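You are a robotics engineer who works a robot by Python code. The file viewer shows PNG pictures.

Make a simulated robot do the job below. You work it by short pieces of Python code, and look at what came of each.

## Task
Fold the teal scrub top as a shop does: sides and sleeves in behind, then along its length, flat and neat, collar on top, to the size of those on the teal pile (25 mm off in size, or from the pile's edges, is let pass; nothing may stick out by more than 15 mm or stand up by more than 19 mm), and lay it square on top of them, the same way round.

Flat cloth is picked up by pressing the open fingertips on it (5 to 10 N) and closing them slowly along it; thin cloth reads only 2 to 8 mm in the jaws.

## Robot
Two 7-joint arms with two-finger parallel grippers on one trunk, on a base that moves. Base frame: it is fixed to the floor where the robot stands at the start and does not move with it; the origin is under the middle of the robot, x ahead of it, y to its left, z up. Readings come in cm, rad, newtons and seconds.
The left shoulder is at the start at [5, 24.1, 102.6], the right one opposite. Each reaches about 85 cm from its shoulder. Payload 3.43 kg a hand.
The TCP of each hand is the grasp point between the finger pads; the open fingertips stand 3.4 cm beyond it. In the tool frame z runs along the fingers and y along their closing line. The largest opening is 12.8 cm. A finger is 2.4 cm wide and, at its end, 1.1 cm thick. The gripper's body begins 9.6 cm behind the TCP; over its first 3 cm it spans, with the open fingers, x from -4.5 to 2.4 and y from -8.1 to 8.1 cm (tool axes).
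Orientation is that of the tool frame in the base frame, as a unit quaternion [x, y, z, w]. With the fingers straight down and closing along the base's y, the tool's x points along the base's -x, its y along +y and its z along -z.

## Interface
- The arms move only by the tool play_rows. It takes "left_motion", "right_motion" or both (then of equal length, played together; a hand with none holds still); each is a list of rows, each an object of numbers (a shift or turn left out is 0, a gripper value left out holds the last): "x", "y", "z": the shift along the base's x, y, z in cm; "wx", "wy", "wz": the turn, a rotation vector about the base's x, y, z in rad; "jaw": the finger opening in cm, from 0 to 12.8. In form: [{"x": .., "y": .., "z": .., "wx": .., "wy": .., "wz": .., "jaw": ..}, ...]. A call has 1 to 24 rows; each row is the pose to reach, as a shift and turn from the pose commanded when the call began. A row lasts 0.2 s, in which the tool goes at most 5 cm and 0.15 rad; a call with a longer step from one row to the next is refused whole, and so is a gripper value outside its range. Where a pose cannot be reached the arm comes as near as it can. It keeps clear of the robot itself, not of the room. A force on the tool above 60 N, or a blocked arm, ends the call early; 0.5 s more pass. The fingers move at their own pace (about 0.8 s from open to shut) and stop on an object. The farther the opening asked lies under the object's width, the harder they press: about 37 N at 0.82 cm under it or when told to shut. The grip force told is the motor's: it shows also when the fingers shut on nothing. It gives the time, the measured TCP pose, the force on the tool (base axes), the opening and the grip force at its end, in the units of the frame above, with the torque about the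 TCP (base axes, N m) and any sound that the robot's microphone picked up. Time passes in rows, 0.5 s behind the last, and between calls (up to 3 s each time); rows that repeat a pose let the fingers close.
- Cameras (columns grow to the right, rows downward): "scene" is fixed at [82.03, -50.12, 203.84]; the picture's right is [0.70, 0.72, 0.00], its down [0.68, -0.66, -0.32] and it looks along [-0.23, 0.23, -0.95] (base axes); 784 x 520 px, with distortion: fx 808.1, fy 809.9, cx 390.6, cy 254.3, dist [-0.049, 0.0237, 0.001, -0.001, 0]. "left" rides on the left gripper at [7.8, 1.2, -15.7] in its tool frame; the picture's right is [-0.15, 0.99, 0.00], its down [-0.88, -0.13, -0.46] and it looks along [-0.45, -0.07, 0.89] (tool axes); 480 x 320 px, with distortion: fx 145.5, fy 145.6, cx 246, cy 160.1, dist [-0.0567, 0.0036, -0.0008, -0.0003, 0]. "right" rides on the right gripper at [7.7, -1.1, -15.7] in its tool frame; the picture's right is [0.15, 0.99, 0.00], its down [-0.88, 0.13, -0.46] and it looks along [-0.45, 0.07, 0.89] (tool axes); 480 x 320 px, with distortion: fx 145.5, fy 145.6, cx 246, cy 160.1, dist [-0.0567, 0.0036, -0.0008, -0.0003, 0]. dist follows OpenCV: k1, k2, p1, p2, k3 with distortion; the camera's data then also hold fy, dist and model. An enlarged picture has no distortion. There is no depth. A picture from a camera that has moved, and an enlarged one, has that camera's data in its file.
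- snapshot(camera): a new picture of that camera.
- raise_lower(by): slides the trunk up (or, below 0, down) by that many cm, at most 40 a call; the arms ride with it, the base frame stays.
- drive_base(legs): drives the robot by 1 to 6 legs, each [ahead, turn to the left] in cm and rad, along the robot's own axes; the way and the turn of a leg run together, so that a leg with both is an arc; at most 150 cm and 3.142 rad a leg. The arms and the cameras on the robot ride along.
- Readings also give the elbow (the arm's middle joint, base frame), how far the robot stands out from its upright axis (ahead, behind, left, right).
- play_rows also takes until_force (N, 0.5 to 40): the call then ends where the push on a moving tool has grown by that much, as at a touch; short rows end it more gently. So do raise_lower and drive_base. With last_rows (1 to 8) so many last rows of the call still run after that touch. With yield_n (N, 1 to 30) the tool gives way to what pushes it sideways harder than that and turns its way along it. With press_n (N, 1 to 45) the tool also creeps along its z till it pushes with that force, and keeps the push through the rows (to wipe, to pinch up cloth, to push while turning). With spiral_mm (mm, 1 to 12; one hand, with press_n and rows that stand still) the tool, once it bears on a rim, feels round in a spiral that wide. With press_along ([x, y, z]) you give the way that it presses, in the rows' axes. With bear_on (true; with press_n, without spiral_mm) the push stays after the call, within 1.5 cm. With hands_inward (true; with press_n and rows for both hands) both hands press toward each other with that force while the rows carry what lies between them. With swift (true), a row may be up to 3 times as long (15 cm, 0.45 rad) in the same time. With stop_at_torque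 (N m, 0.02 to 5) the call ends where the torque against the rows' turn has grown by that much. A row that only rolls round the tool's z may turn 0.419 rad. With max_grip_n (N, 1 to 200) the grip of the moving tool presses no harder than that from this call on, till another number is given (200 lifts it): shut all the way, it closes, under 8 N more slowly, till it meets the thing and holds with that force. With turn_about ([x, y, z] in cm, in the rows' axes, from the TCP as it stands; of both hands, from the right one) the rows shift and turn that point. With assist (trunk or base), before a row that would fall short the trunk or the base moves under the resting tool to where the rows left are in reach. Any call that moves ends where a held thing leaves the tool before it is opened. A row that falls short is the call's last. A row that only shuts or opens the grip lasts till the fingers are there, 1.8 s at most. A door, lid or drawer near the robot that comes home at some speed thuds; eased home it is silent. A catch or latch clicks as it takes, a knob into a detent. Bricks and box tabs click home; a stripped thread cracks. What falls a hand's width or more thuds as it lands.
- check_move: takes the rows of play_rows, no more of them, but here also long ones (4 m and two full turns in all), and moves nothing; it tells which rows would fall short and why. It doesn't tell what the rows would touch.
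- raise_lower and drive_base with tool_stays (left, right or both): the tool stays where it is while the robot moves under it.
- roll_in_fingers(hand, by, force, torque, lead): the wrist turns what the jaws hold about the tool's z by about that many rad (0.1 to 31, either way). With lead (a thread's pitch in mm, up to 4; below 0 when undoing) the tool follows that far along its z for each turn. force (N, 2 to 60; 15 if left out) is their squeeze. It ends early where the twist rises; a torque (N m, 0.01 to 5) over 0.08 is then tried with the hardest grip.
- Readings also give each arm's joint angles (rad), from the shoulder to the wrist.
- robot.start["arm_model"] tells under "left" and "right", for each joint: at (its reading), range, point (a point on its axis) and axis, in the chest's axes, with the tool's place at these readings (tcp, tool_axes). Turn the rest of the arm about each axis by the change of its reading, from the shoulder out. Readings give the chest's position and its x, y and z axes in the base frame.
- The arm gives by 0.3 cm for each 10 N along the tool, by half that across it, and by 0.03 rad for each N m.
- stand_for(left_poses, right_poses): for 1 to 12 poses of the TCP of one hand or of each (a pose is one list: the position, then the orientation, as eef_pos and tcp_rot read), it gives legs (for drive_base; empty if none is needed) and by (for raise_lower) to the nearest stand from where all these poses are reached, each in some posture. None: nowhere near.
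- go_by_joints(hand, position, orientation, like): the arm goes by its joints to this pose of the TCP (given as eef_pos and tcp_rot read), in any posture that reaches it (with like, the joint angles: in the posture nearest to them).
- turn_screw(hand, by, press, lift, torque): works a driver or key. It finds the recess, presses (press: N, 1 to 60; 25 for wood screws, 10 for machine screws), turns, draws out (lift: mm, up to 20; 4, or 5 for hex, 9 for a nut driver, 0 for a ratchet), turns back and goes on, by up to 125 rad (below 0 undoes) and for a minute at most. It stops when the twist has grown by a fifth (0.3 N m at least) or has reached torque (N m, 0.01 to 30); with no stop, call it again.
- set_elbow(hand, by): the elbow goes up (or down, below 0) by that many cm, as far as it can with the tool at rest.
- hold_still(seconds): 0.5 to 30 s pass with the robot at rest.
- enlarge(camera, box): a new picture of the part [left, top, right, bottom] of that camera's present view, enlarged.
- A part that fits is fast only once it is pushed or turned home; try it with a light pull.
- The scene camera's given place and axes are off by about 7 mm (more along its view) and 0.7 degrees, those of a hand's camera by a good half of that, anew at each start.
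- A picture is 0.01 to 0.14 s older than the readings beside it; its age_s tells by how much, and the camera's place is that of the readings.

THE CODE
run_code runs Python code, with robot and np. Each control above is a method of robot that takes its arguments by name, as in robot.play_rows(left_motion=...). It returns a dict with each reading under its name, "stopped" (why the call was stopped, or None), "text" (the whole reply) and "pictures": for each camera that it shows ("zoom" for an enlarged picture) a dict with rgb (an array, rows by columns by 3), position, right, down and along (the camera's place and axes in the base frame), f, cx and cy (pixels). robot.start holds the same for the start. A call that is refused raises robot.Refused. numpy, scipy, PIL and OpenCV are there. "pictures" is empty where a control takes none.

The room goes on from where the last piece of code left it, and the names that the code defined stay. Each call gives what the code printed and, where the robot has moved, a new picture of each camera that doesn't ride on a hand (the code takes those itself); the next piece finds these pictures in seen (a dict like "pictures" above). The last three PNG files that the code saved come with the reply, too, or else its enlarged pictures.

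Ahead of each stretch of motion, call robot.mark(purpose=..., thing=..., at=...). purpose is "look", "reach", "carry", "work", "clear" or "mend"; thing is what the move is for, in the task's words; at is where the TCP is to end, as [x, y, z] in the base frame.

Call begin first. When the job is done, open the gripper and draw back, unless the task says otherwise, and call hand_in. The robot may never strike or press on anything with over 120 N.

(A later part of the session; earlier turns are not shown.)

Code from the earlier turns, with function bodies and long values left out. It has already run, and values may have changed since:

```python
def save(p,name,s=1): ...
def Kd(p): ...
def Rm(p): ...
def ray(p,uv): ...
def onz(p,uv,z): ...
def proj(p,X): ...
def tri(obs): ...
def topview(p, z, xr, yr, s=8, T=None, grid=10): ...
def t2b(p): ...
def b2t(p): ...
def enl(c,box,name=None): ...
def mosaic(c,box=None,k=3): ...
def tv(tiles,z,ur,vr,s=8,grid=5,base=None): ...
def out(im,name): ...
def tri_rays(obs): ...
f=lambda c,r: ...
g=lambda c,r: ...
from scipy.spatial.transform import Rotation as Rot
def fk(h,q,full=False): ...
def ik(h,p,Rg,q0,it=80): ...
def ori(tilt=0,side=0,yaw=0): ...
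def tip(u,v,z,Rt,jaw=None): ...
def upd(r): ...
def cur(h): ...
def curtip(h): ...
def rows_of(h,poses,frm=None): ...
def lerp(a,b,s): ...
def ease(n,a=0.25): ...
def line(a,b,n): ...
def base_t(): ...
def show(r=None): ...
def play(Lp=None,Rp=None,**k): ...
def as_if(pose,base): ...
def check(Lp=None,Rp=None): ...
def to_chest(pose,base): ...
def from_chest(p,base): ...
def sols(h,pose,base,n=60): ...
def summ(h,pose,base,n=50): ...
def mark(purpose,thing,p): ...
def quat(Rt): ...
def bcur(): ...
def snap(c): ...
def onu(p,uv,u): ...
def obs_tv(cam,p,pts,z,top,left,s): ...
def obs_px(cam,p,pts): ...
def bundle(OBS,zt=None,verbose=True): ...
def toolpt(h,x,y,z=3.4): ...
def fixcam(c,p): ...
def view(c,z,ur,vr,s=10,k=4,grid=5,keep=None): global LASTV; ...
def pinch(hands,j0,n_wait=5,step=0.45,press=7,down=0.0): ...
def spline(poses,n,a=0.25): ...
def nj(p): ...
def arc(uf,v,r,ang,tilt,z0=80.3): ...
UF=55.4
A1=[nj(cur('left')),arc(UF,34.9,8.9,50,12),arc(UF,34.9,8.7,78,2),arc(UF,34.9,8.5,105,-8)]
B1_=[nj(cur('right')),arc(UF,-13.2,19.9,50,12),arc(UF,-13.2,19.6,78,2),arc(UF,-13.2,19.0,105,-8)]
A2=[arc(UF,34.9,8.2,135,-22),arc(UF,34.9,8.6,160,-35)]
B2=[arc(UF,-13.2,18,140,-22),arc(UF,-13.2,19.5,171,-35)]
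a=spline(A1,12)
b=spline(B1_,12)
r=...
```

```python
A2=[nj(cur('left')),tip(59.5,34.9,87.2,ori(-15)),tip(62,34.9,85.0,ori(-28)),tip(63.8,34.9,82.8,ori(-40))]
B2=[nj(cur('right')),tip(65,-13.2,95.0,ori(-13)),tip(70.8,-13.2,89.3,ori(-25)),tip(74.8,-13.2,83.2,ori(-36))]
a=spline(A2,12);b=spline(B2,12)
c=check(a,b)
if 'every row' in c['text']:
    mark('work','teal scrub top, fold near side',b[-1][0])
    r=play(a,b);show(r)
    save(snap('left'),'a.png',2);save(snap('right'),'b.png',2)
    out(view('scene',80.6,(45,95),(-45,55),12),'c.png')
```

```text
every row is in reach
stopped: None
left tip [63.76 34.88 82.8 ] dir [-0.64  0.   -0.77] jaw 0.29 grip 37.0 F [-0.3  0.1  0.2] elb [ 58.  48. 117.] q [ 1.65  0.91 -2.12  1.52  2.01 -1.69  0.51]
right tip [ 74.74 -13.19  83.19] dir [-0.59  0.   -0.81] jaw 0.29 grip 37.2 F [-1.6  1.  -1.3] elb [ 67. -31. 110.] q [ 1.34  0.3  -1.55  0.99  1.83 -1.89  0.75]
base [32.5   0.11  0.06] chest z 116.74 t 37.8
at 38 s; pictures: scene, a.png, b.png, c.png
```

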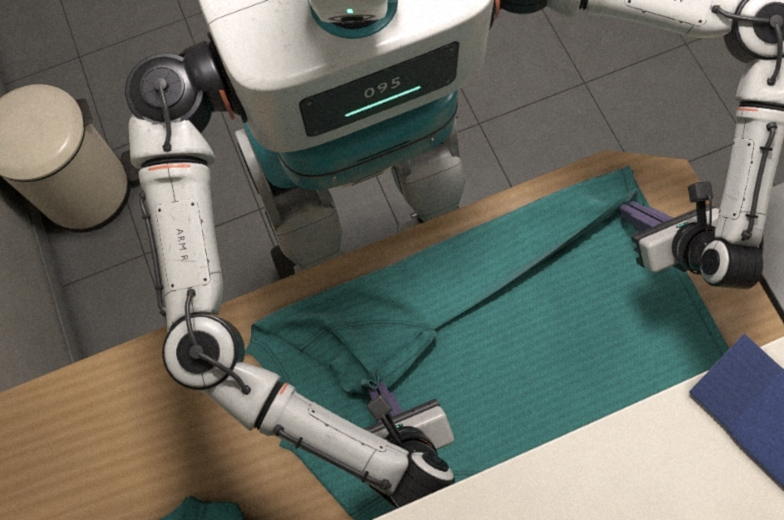

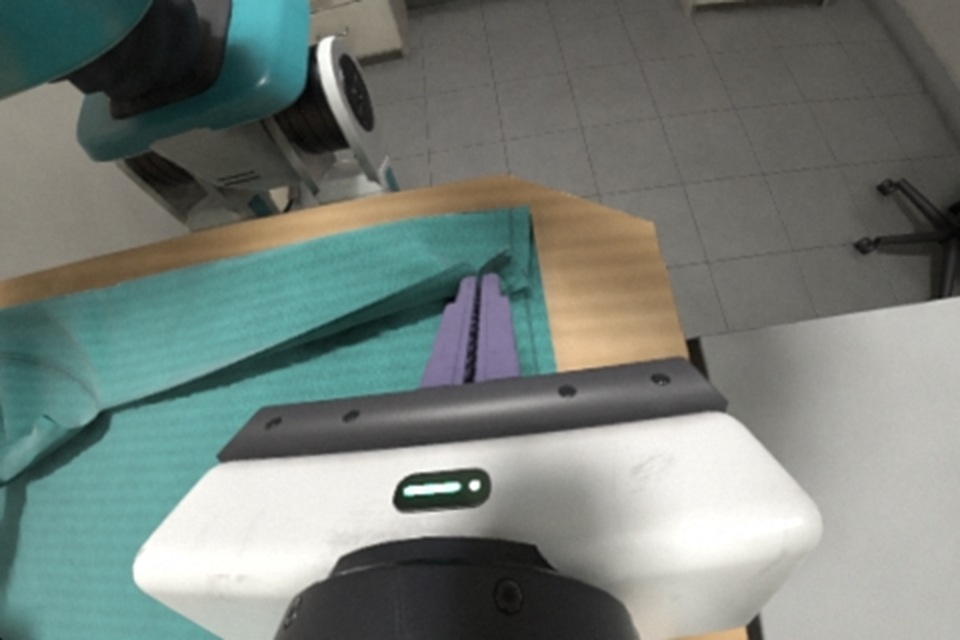

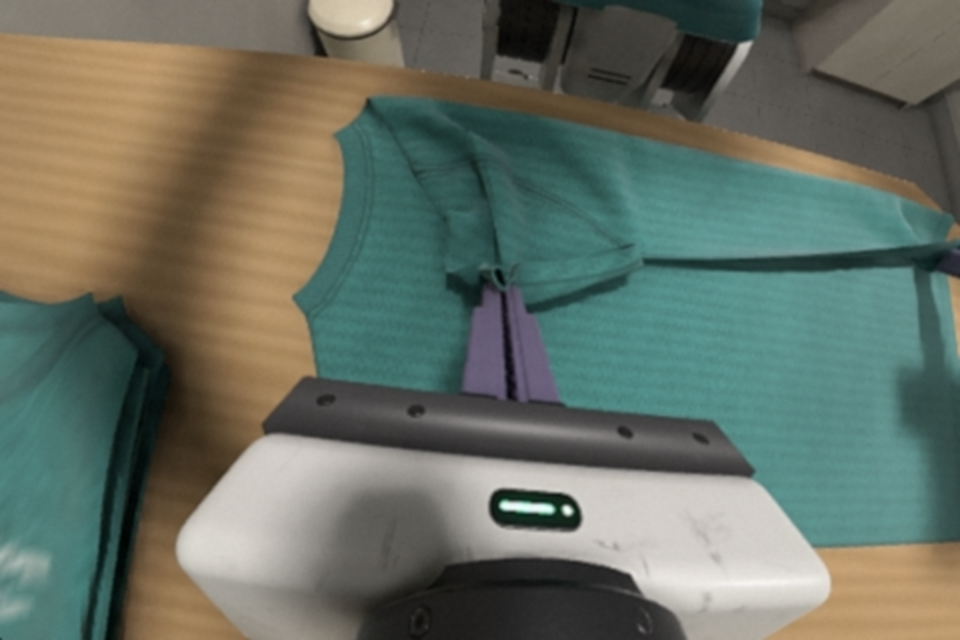

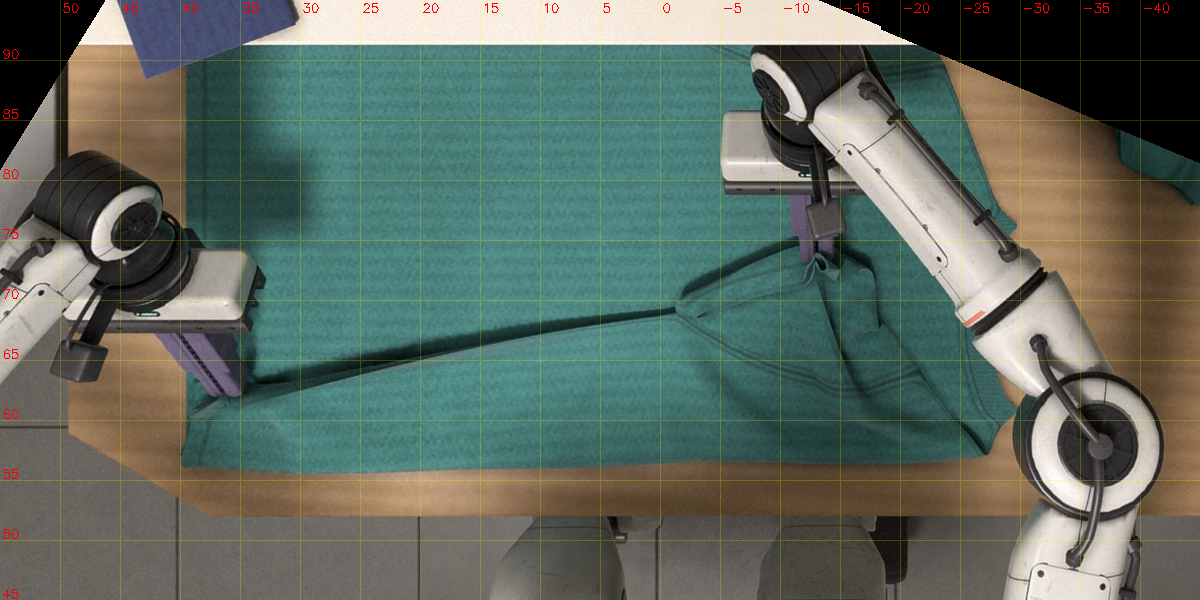

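```python
def big(c,box,name,s=2):
    p=enl(c,box);save(p,name,s if c!='scene' else 1.3);return p
big('right',(170,40,350,160),'a.png',2.5);big('left',(170,90,300,177),'b.png');big('scene',(240,290,460,436),'c.png')
```

```text
at 38 s; pictures: a.png, b.png, c.png
```

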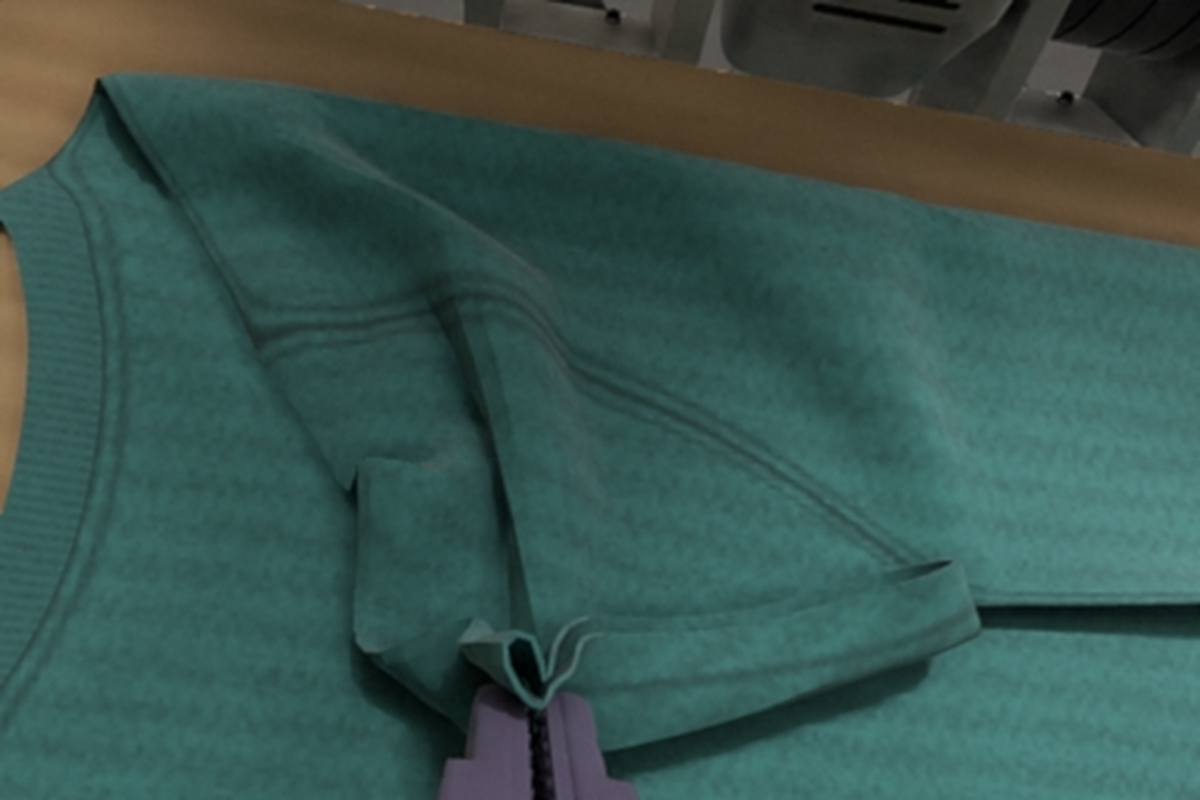

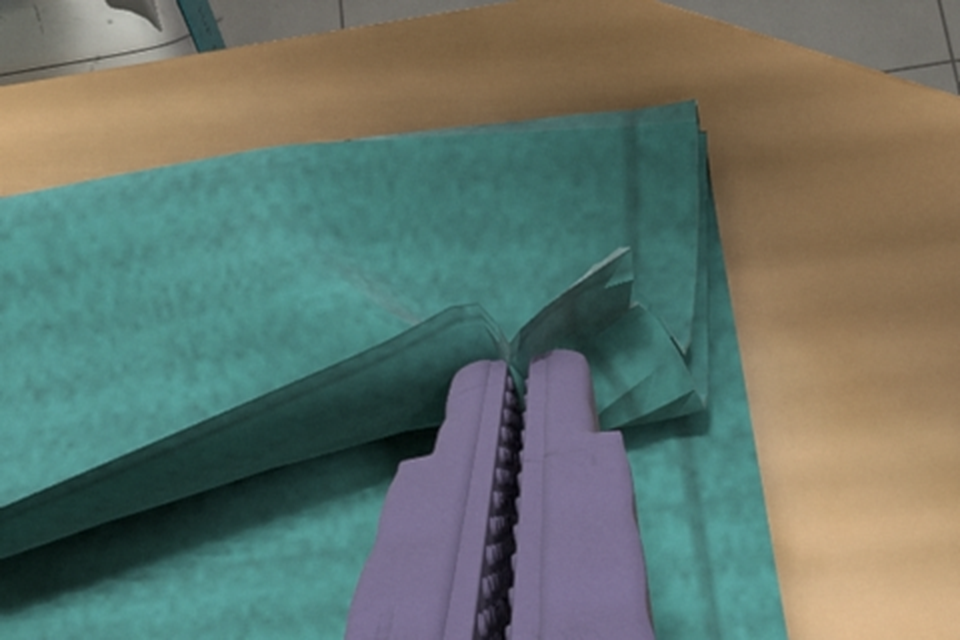

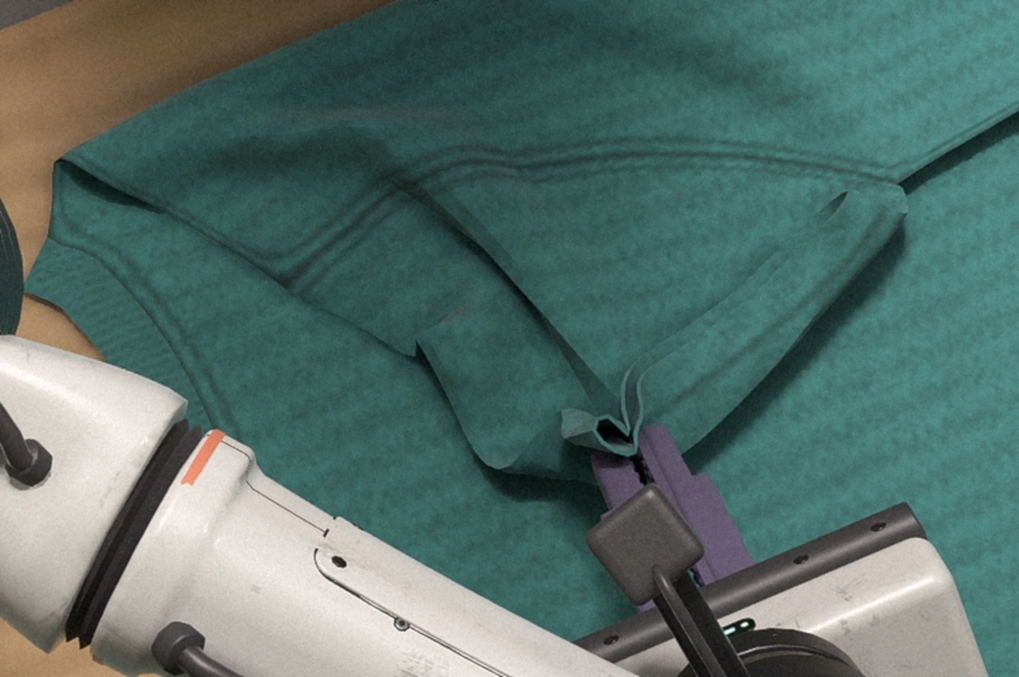

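```python
pl=tip(64.0,34.9,82.3,ori(-40));pr=tip(74.9,-12.0,82.5,ori(-36))
def wj(p,j): return (p[0],p[1],j)
a=line(nj(cur('left')),pl,3)+[wj(pl,j) for j in (1.2,2.4,3.6,4)]+spline([wj(pl,4),tip(68,34.9,85.5,ori(-30),4),tip(74,34.9,92,ori(-12),4),tip(80,35,96,ori(8),4)],12)
b=line(nj(cur('right')),pr,3)+[wj(pr,j) for j in (1.2,2.4,3.6,4)]+spline([wj(pr,4),tip(78.5,-12,85.5,ori(-22),4),tip(85,-12,91,ori(0),4),tip(92,-12,94,ori(22),4)],12)
c=check(a,b)
if 'every row' in c['text']:
    mark('clear','teal scrub top, near side',b[-1][0])
    r=play(a,b);show(r)
    save(snap('left'),'a.png',2);save(snap('right'),'b.png',2)
    out(view('scene',80.6,(45,95),(-45,55),12),'c.png')
```

```text
every row is in reach
stopped: None
left tip [80.03 35.01 96.04] dir [ 0.14 -0.   -0.99] jaw 3.99 grip 0.0 F [-0.9 -1.4  0.8] elb [ 51.  51. 123.] q [ 2.03  1.12 -1.96  1.8   1.69 -1.45  0.64]
right tip [ 92.09 -11.99  94.05] dir [ 0.38  0.   -0.93] jaw 3.99 grip 0.0 F [-1.2 -0.2  0.4] elb [ 66. -37. 118.] q [ 1.61  0.51 -1.55  1.56  1.27 -1.42  1.08]
base [32.5   0.11  0.06] chest z 116.65 t 43.1
at 43 s; pictures: scene, a.png, b.png, c.png
```

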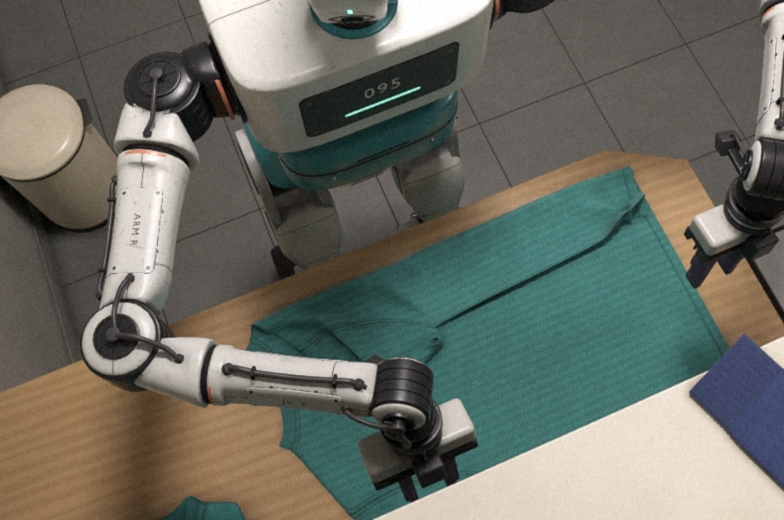

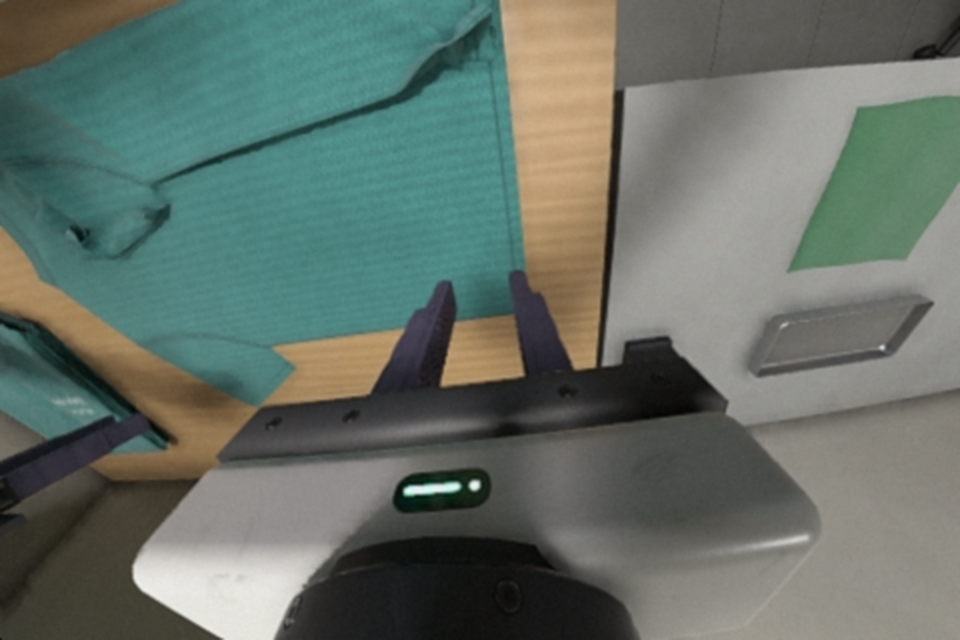

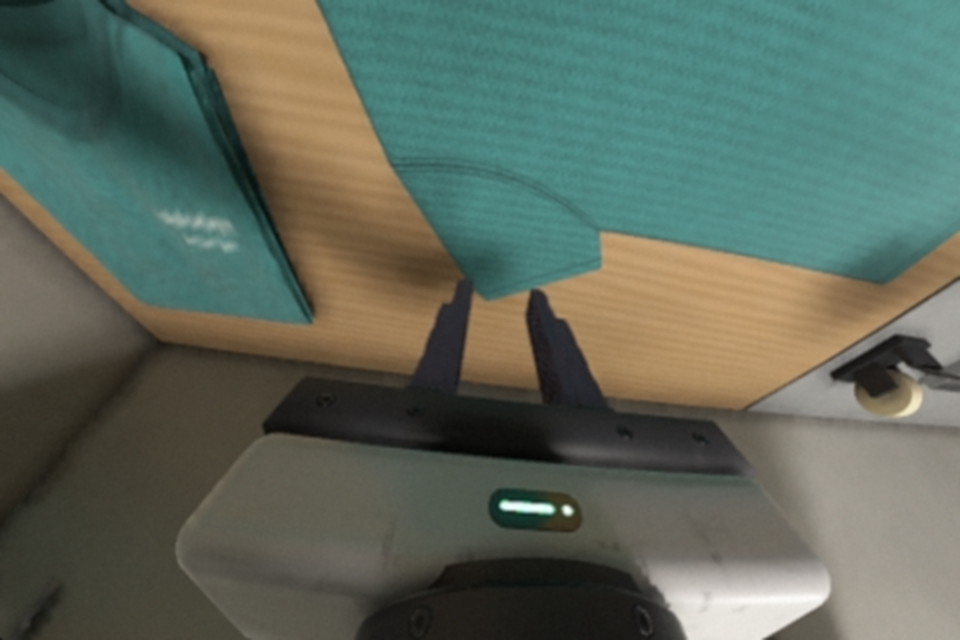

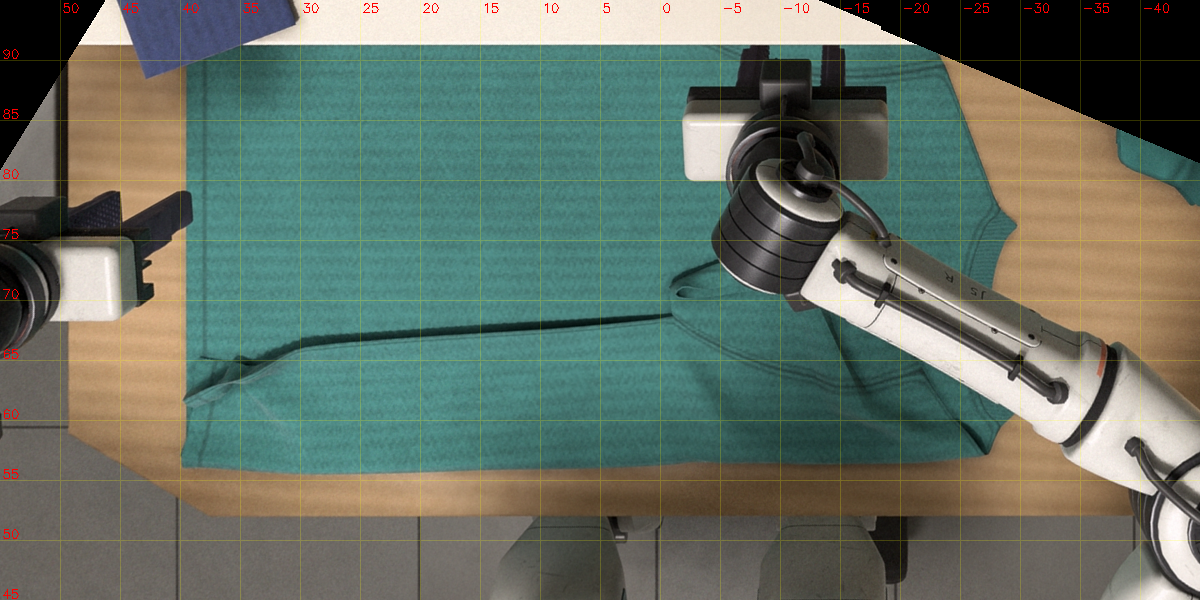

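```python
big('left',(0,60,120,140),'a.png',2.5);big('left',(170,0,280,73),'b.png')
out(view('right',83.6,(70,120),(-72,-30),18,k=4),'c.png');VR3=LASTV
```

```text
at 43 s; pictures: a.png, b.png, c.png
```

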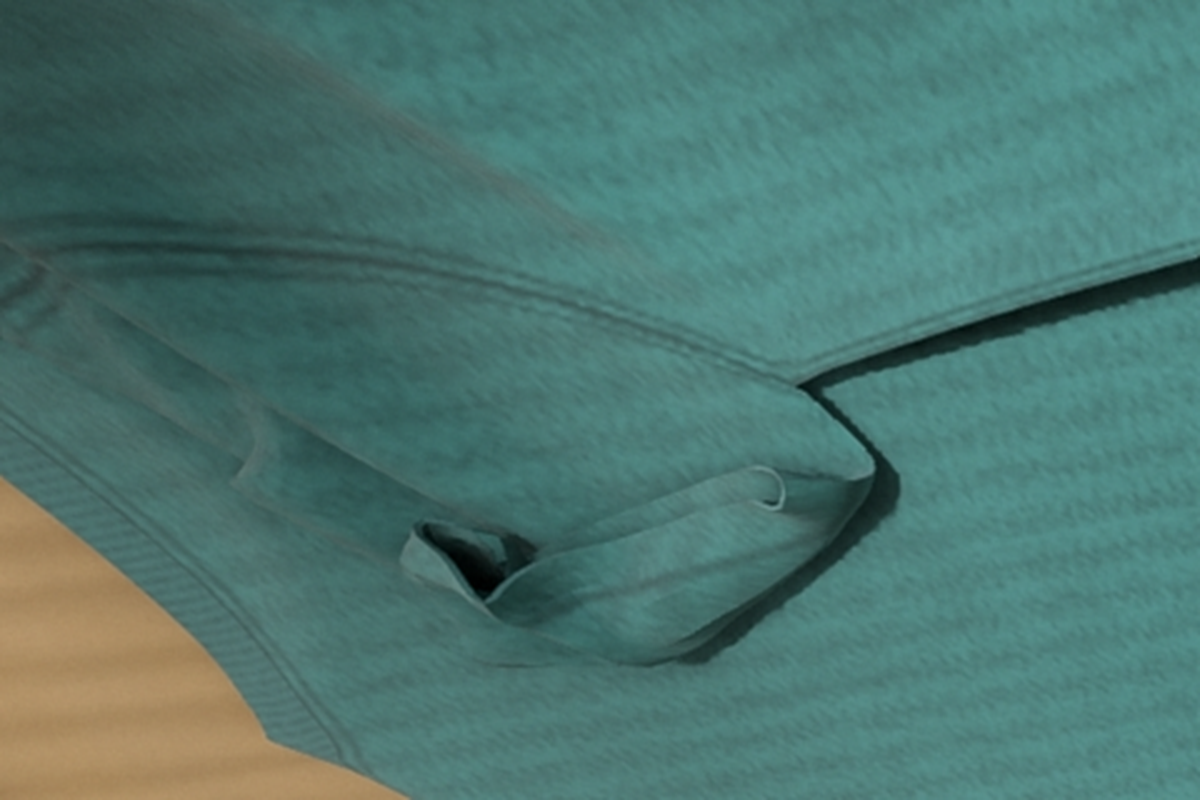

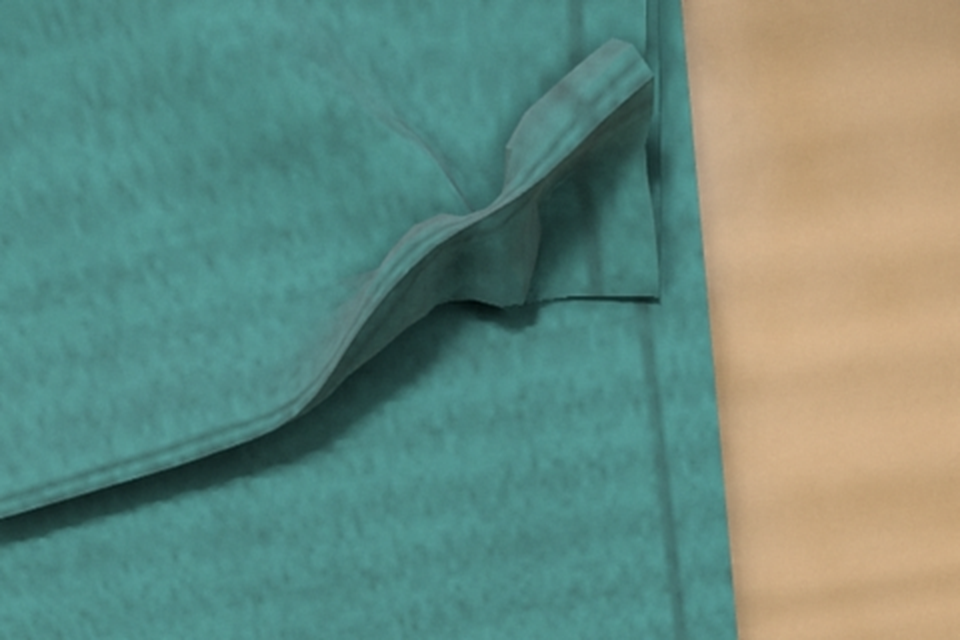

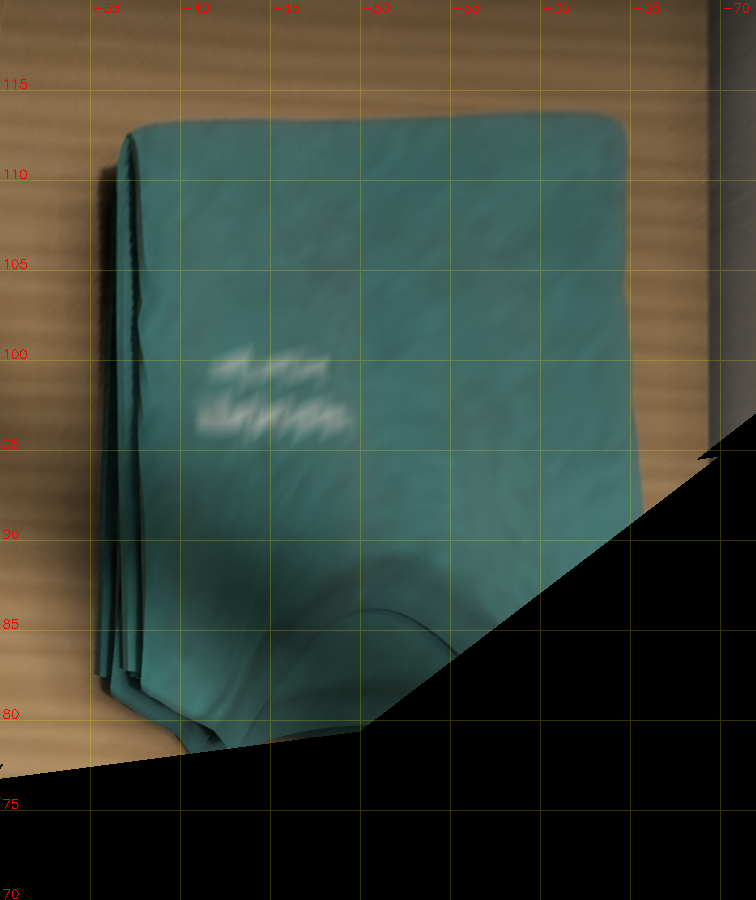

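```python
hl=tip(58.3,36.0,85.0,ori(-3),2.2);hr=tip(66,-11.0,85.5,ori(5),3.5)
a=spline([cur('left'),tip(66,35.7,91,ori(0),3),hl],10);b=spline([cur('right'),tip(76,-11.5,91,ori(12),3.8),hr],10)
c=check(a,b)
if 'every row' in c['text']:
    mark('mend','teal scrub top, curled hem corner and cuff',b[-1][0])
    r=play(a,b);show(r)
    pa=big('left',(160,90,340,210),'a.png');pb=big('right',(160,90,340,210),'b.png')
    out(view('scene',81,(50,85),(-35,45),16),'c.png')
```

```text
every row is in reach
stopped: None
left tip [58.32 35.98 84.94] dir [-0.05  0.   -1.  ] jaw 2.29 grip 0.0 F [ 0.5 -0.9  1.1] elb [ 37.  55. 116.] q [ 1.86  1.64 -2.05  2.4   1.45 -1.5   0.77]
right tip [ 65.98 -11.04  85.44] dir [ 0.09 -0.   -1.  ] jaw 3.69 grip 0.0 F [-0.  -0.2  0.3] elb [ 63. -41. 114.] q [ 1.46  0.65 -1.62  2.26  1.34 -1.55  1.63]
base [32.5   0.11  0.06] chest z 116.64 t 45.4
at 45 s; pictures: scene, a.png, b.png, c.png
```

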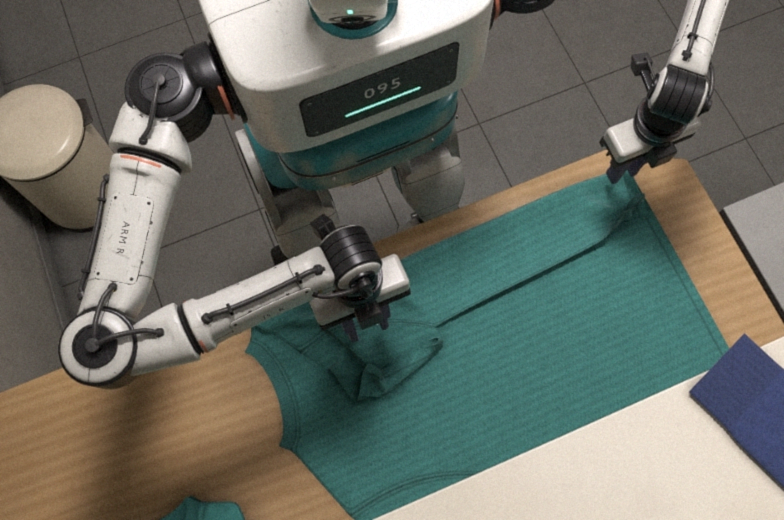

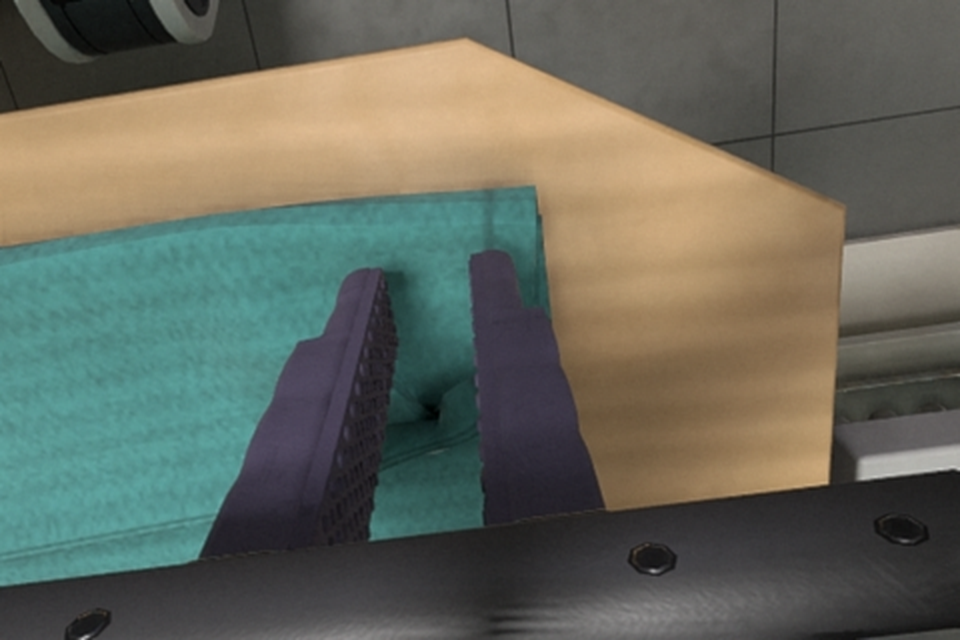

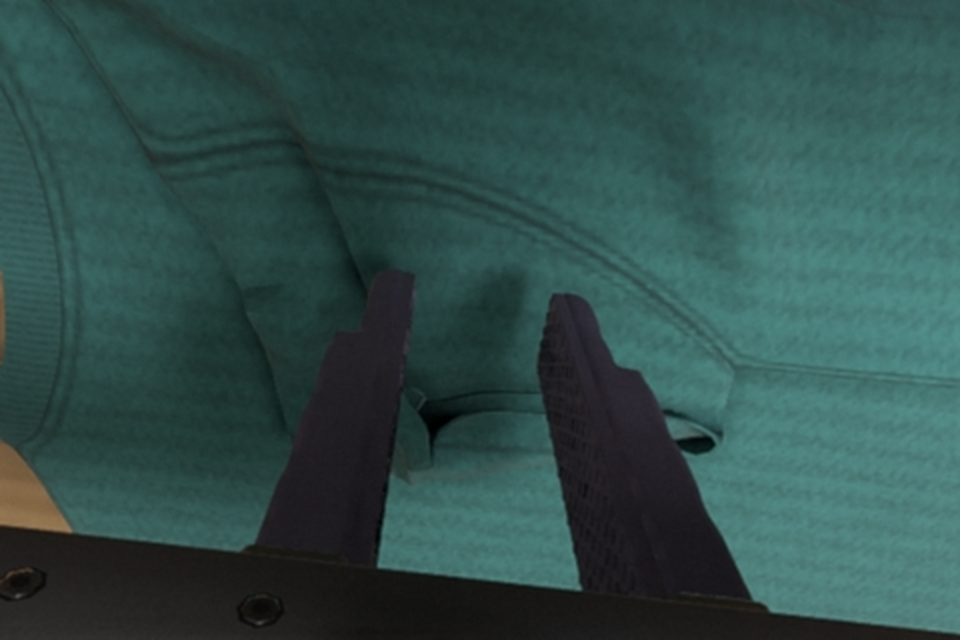

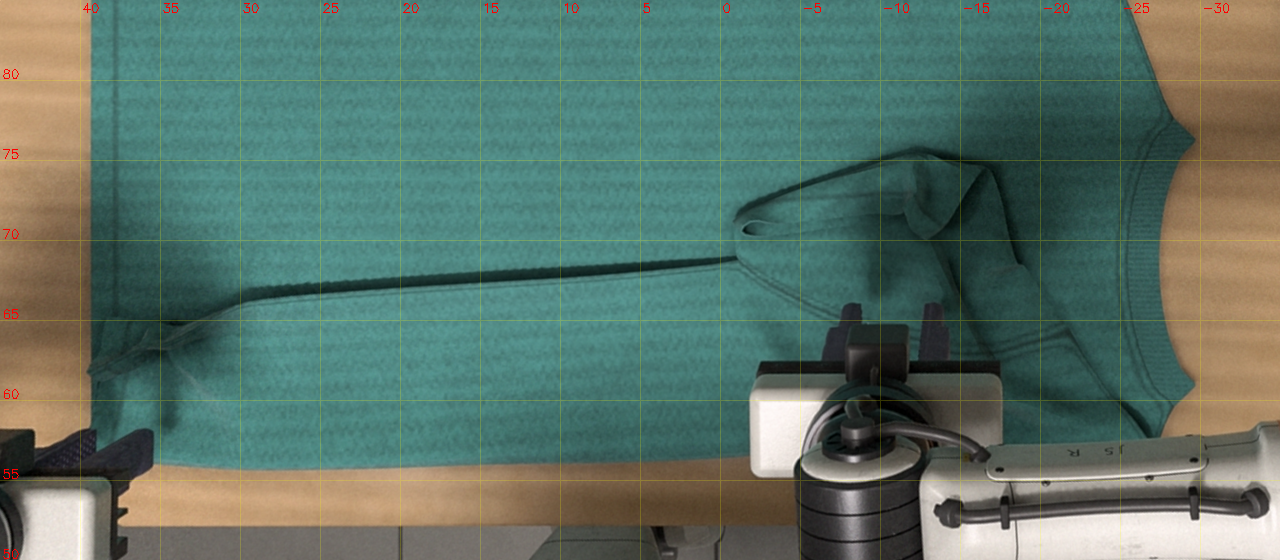

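```python
a=line(cur('left'),tip(58.6,36.0,81.15,ori(0),2.2),4);b=line(cur('right'),tip(66.6,-11.0,81.25,ori(5),3.5),4)
a+=line(a[-1],tip(70.5,36.0,81.05,ori(3),2.2),12);b+=line(b[-1],tip(83,-10.5,81.15,ori(8),3.5),12)
a+=spline([a[-1],tip(73,36,83,ori(4),3),tip(78,36,88,ori(6),4)],6);b+=spline([b[-1],tip(86,-11,83.5,ori(12),4),tip(93,-11.5,88,ori(20),4)],6)
c=check(a,b)
if 'every row' in c['text']:
    r=play(a,b);show(r)
    save(snap('left'),'a.png',2);big('left',(0,30,150,130),'b.png')
    out(view('scene',81,(50,90),(-35,45),16),'c.png')
```

```text
every row is in reach
stopped: None
left tip [77.94 35.99 88.06] dir [ 0.1  0.  -1. ] jaw 3.89 grip 0.1 F [ 0.2  0.1 -1.4] elb [ 51.  52. 121.] q [ 1.89  1.17 -2.04  1.86  1.58 -1.3   0.66]
right tip [ 93.03 -11.52  88.04] dir [ 0.34  0.   -0.94] jaw 3.99 grip 0.1 F [-1.4 -0.  -1.3] elb [ 66. -36. 115.] q [ 1.51  0.46 -1.59  1.46  1.22 -1.33  1.05]
base [32.49  0.11  0.06] chest z 117.14 t 50.3
at 50 s; pictures: scene, a.png, b.png, c.png
```

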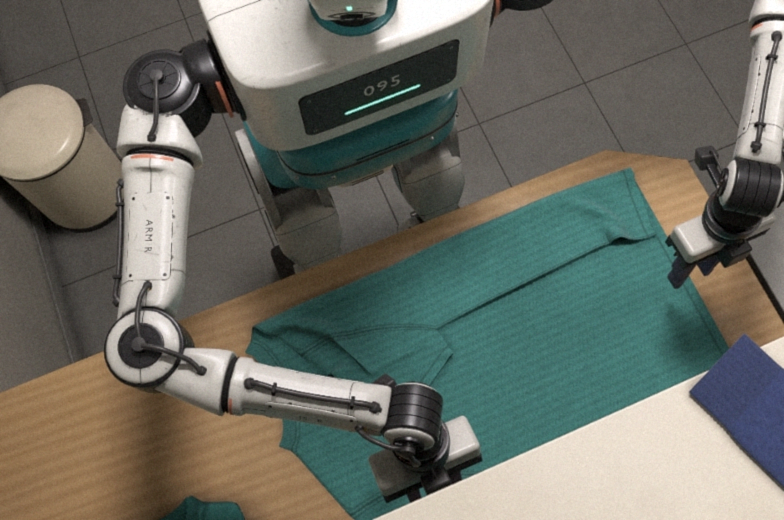

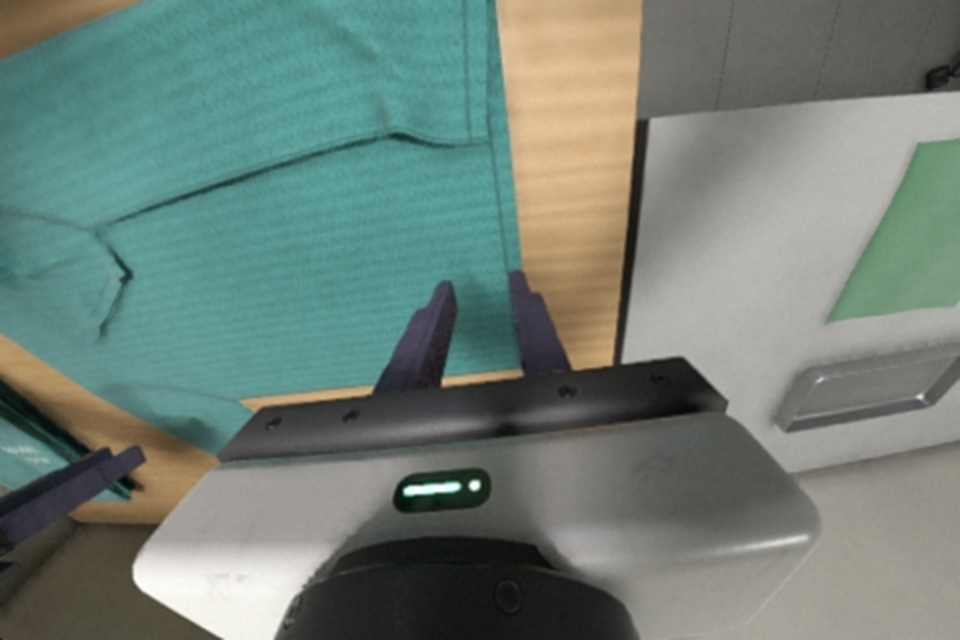

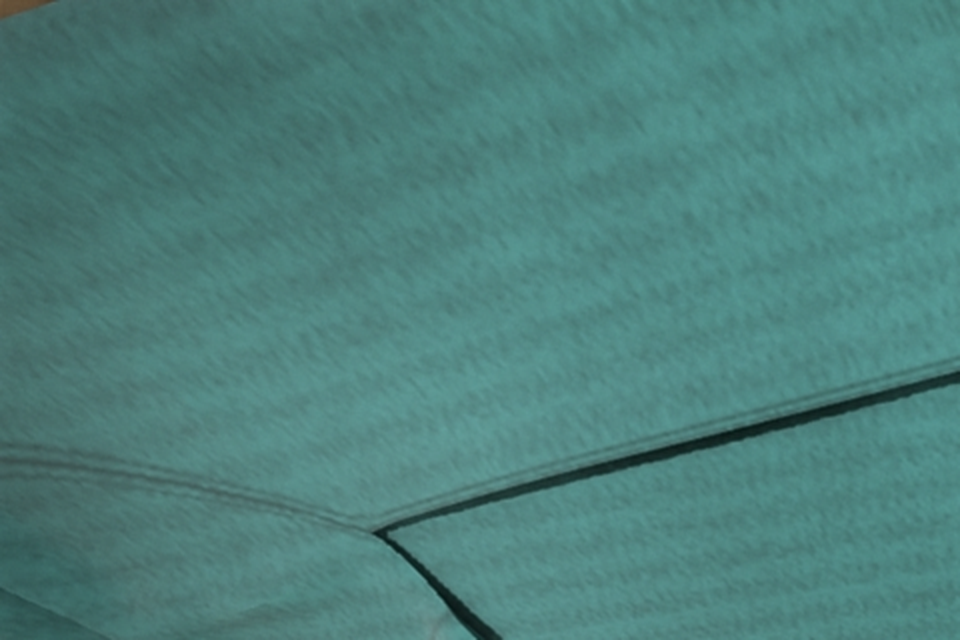

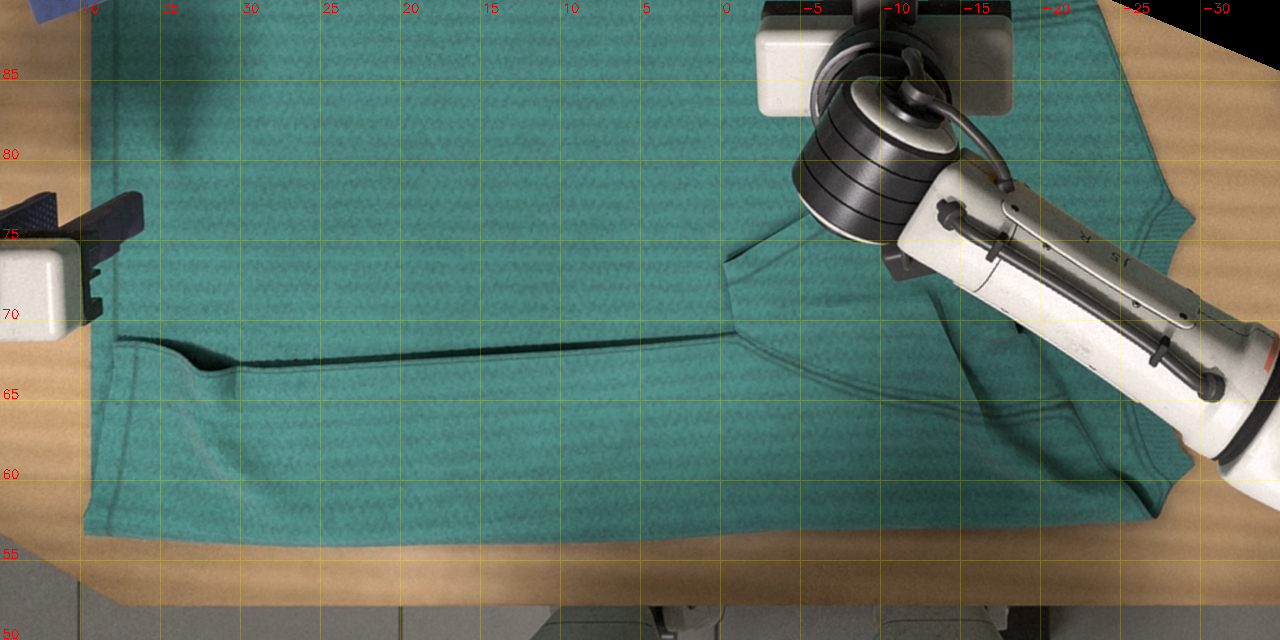

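```python
out(view('right',80.3,(80,115),(-35,45),16,k=4),'a.png');out(view('left',80.3,(55,110),(-35,45),16,k=4),'b.png')
```

```text
at 50 s; pictures: a.png, b.png
```

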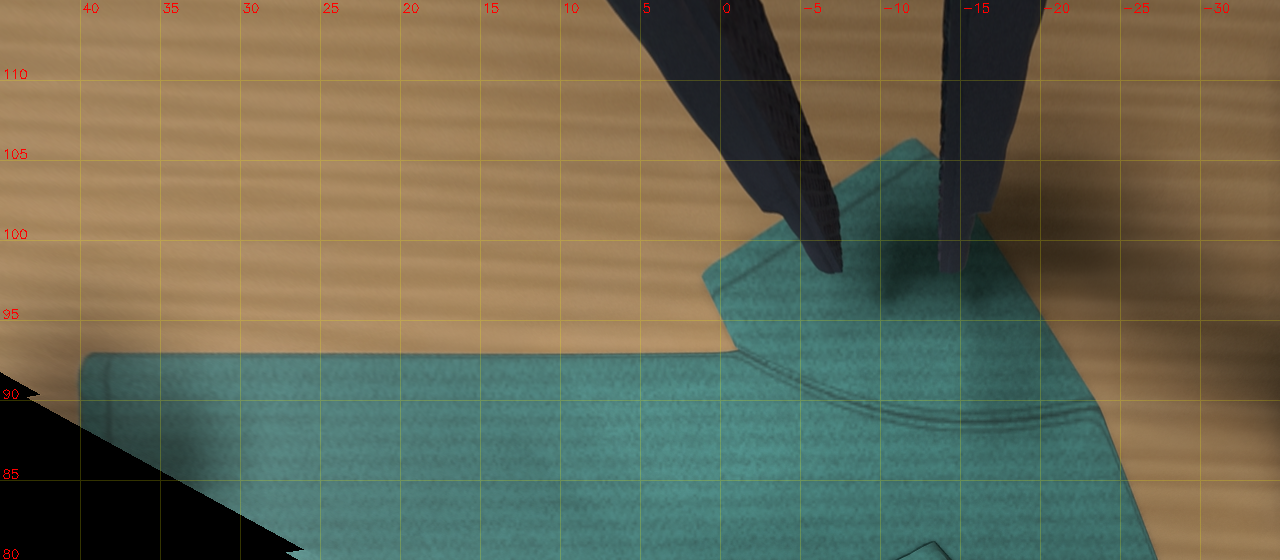

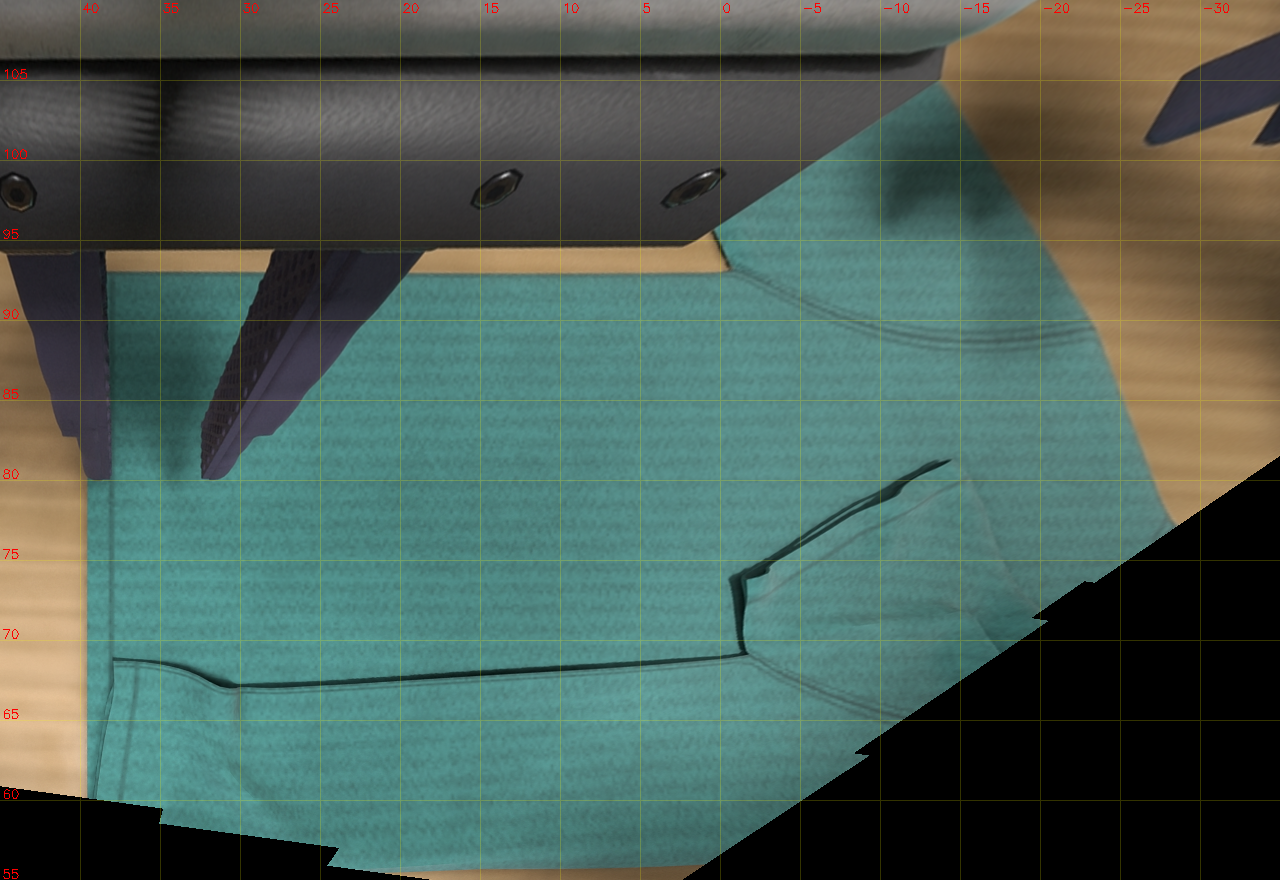

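```python
gL=tip(91.0,36.0,81.3,ori(0),3.8);gR=tip(104.0,-11.2,81.8,ori(25),3.8)
a=spline([cur('left'),tip(87.5,36,85.3,ori(2),3.8),gL],8);b=spline([cur('right'),tip(101,-11.3,85.5,ori(24),3.8),gR],8)
UF=83.0
A3=[tip(90.3,36,83.5,ori(5)),tip(87.3,36,86.8,ori(12)),tip(83,36,87.8,ori(22)),tip(79,36,86,ori(34)),tip(76.3,36,82.8,ori(45))]
B3=[tip(101.8,-11.2,86.5,ori(25)),tip(94.5,-11.2,95,ori(25)),tip(83,-11.2,98.5,ori(25)),tip(72.5,-11.2,92.5,ori(22)),tip(64.6,-11.2,83.3,ori(20))]
c=check(a+A3,b+B3)
if 'every row' in c['text']:
    mark('reach','teal scrub top, far hem corner and sleeve',gR[0])
    r=play(a,b);show(r)
    if not r['stopped']:
        mark('work','teal scrub top, pinch far side',gR[0])
        r=pinch(['left','right'],3.8,n_wait=4,down=0.6);show(r)
    big('left',(170,90,330,197),'a.png');big('right',(170,90,330,197),'b.png')
    out(view('scene',80.6,(50,95),(-35,45),16),'c.png')
```

```text
every row is in reach
stopped: None
left tip [91.06 36.08 81.25] dir [ 0. -0. -1.] jaw 3.89 grip 0.2 F [-0.4 -0.3 -0.5] elb [ 63.  42. 117.] q [ 1.6   0.67 -1.98  0.98  1.82 -1.25  0.27]
right tip [103.96 -11.1   81.81] dir [ 0.42  0.   -0.91] jaw 3.69 grip 0.1 F [-0.9 -0.   0.8] elb [ 68. -28. 111.] q [ 1.38  0.18 -1.58  0.82  1.17 -1.07  0.75]
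base [32.5   0.11  0.06] chest z 117.13 t 52.2
stopped: None
left tip [91.08 36.06 80.29] dir [ 0.01  0.   -1.  ] jaw 0.2 grip 34.9 F [-1.1  1.4  7.3] elb [ 63.  42. 116.] q [ 1.57  0.66 -1.97  0.96  1.8  -1.24  0.26]
right tip [103.98 -11.1   80.71] dir [ 0.43  0.   -0.9 ] jaw 0.29 grip 37.1 F [-0.8  1.1  6.6] elb [ 68. -27. 111.] q [ 1.36  0.17 -1.58  0.79  1.15 -1.05  0.75]
base [32.5   0.11  0.06] chest z 117.13 t 57.0
at 57 s; pictures: scene, a.png, b.png, c.png
```

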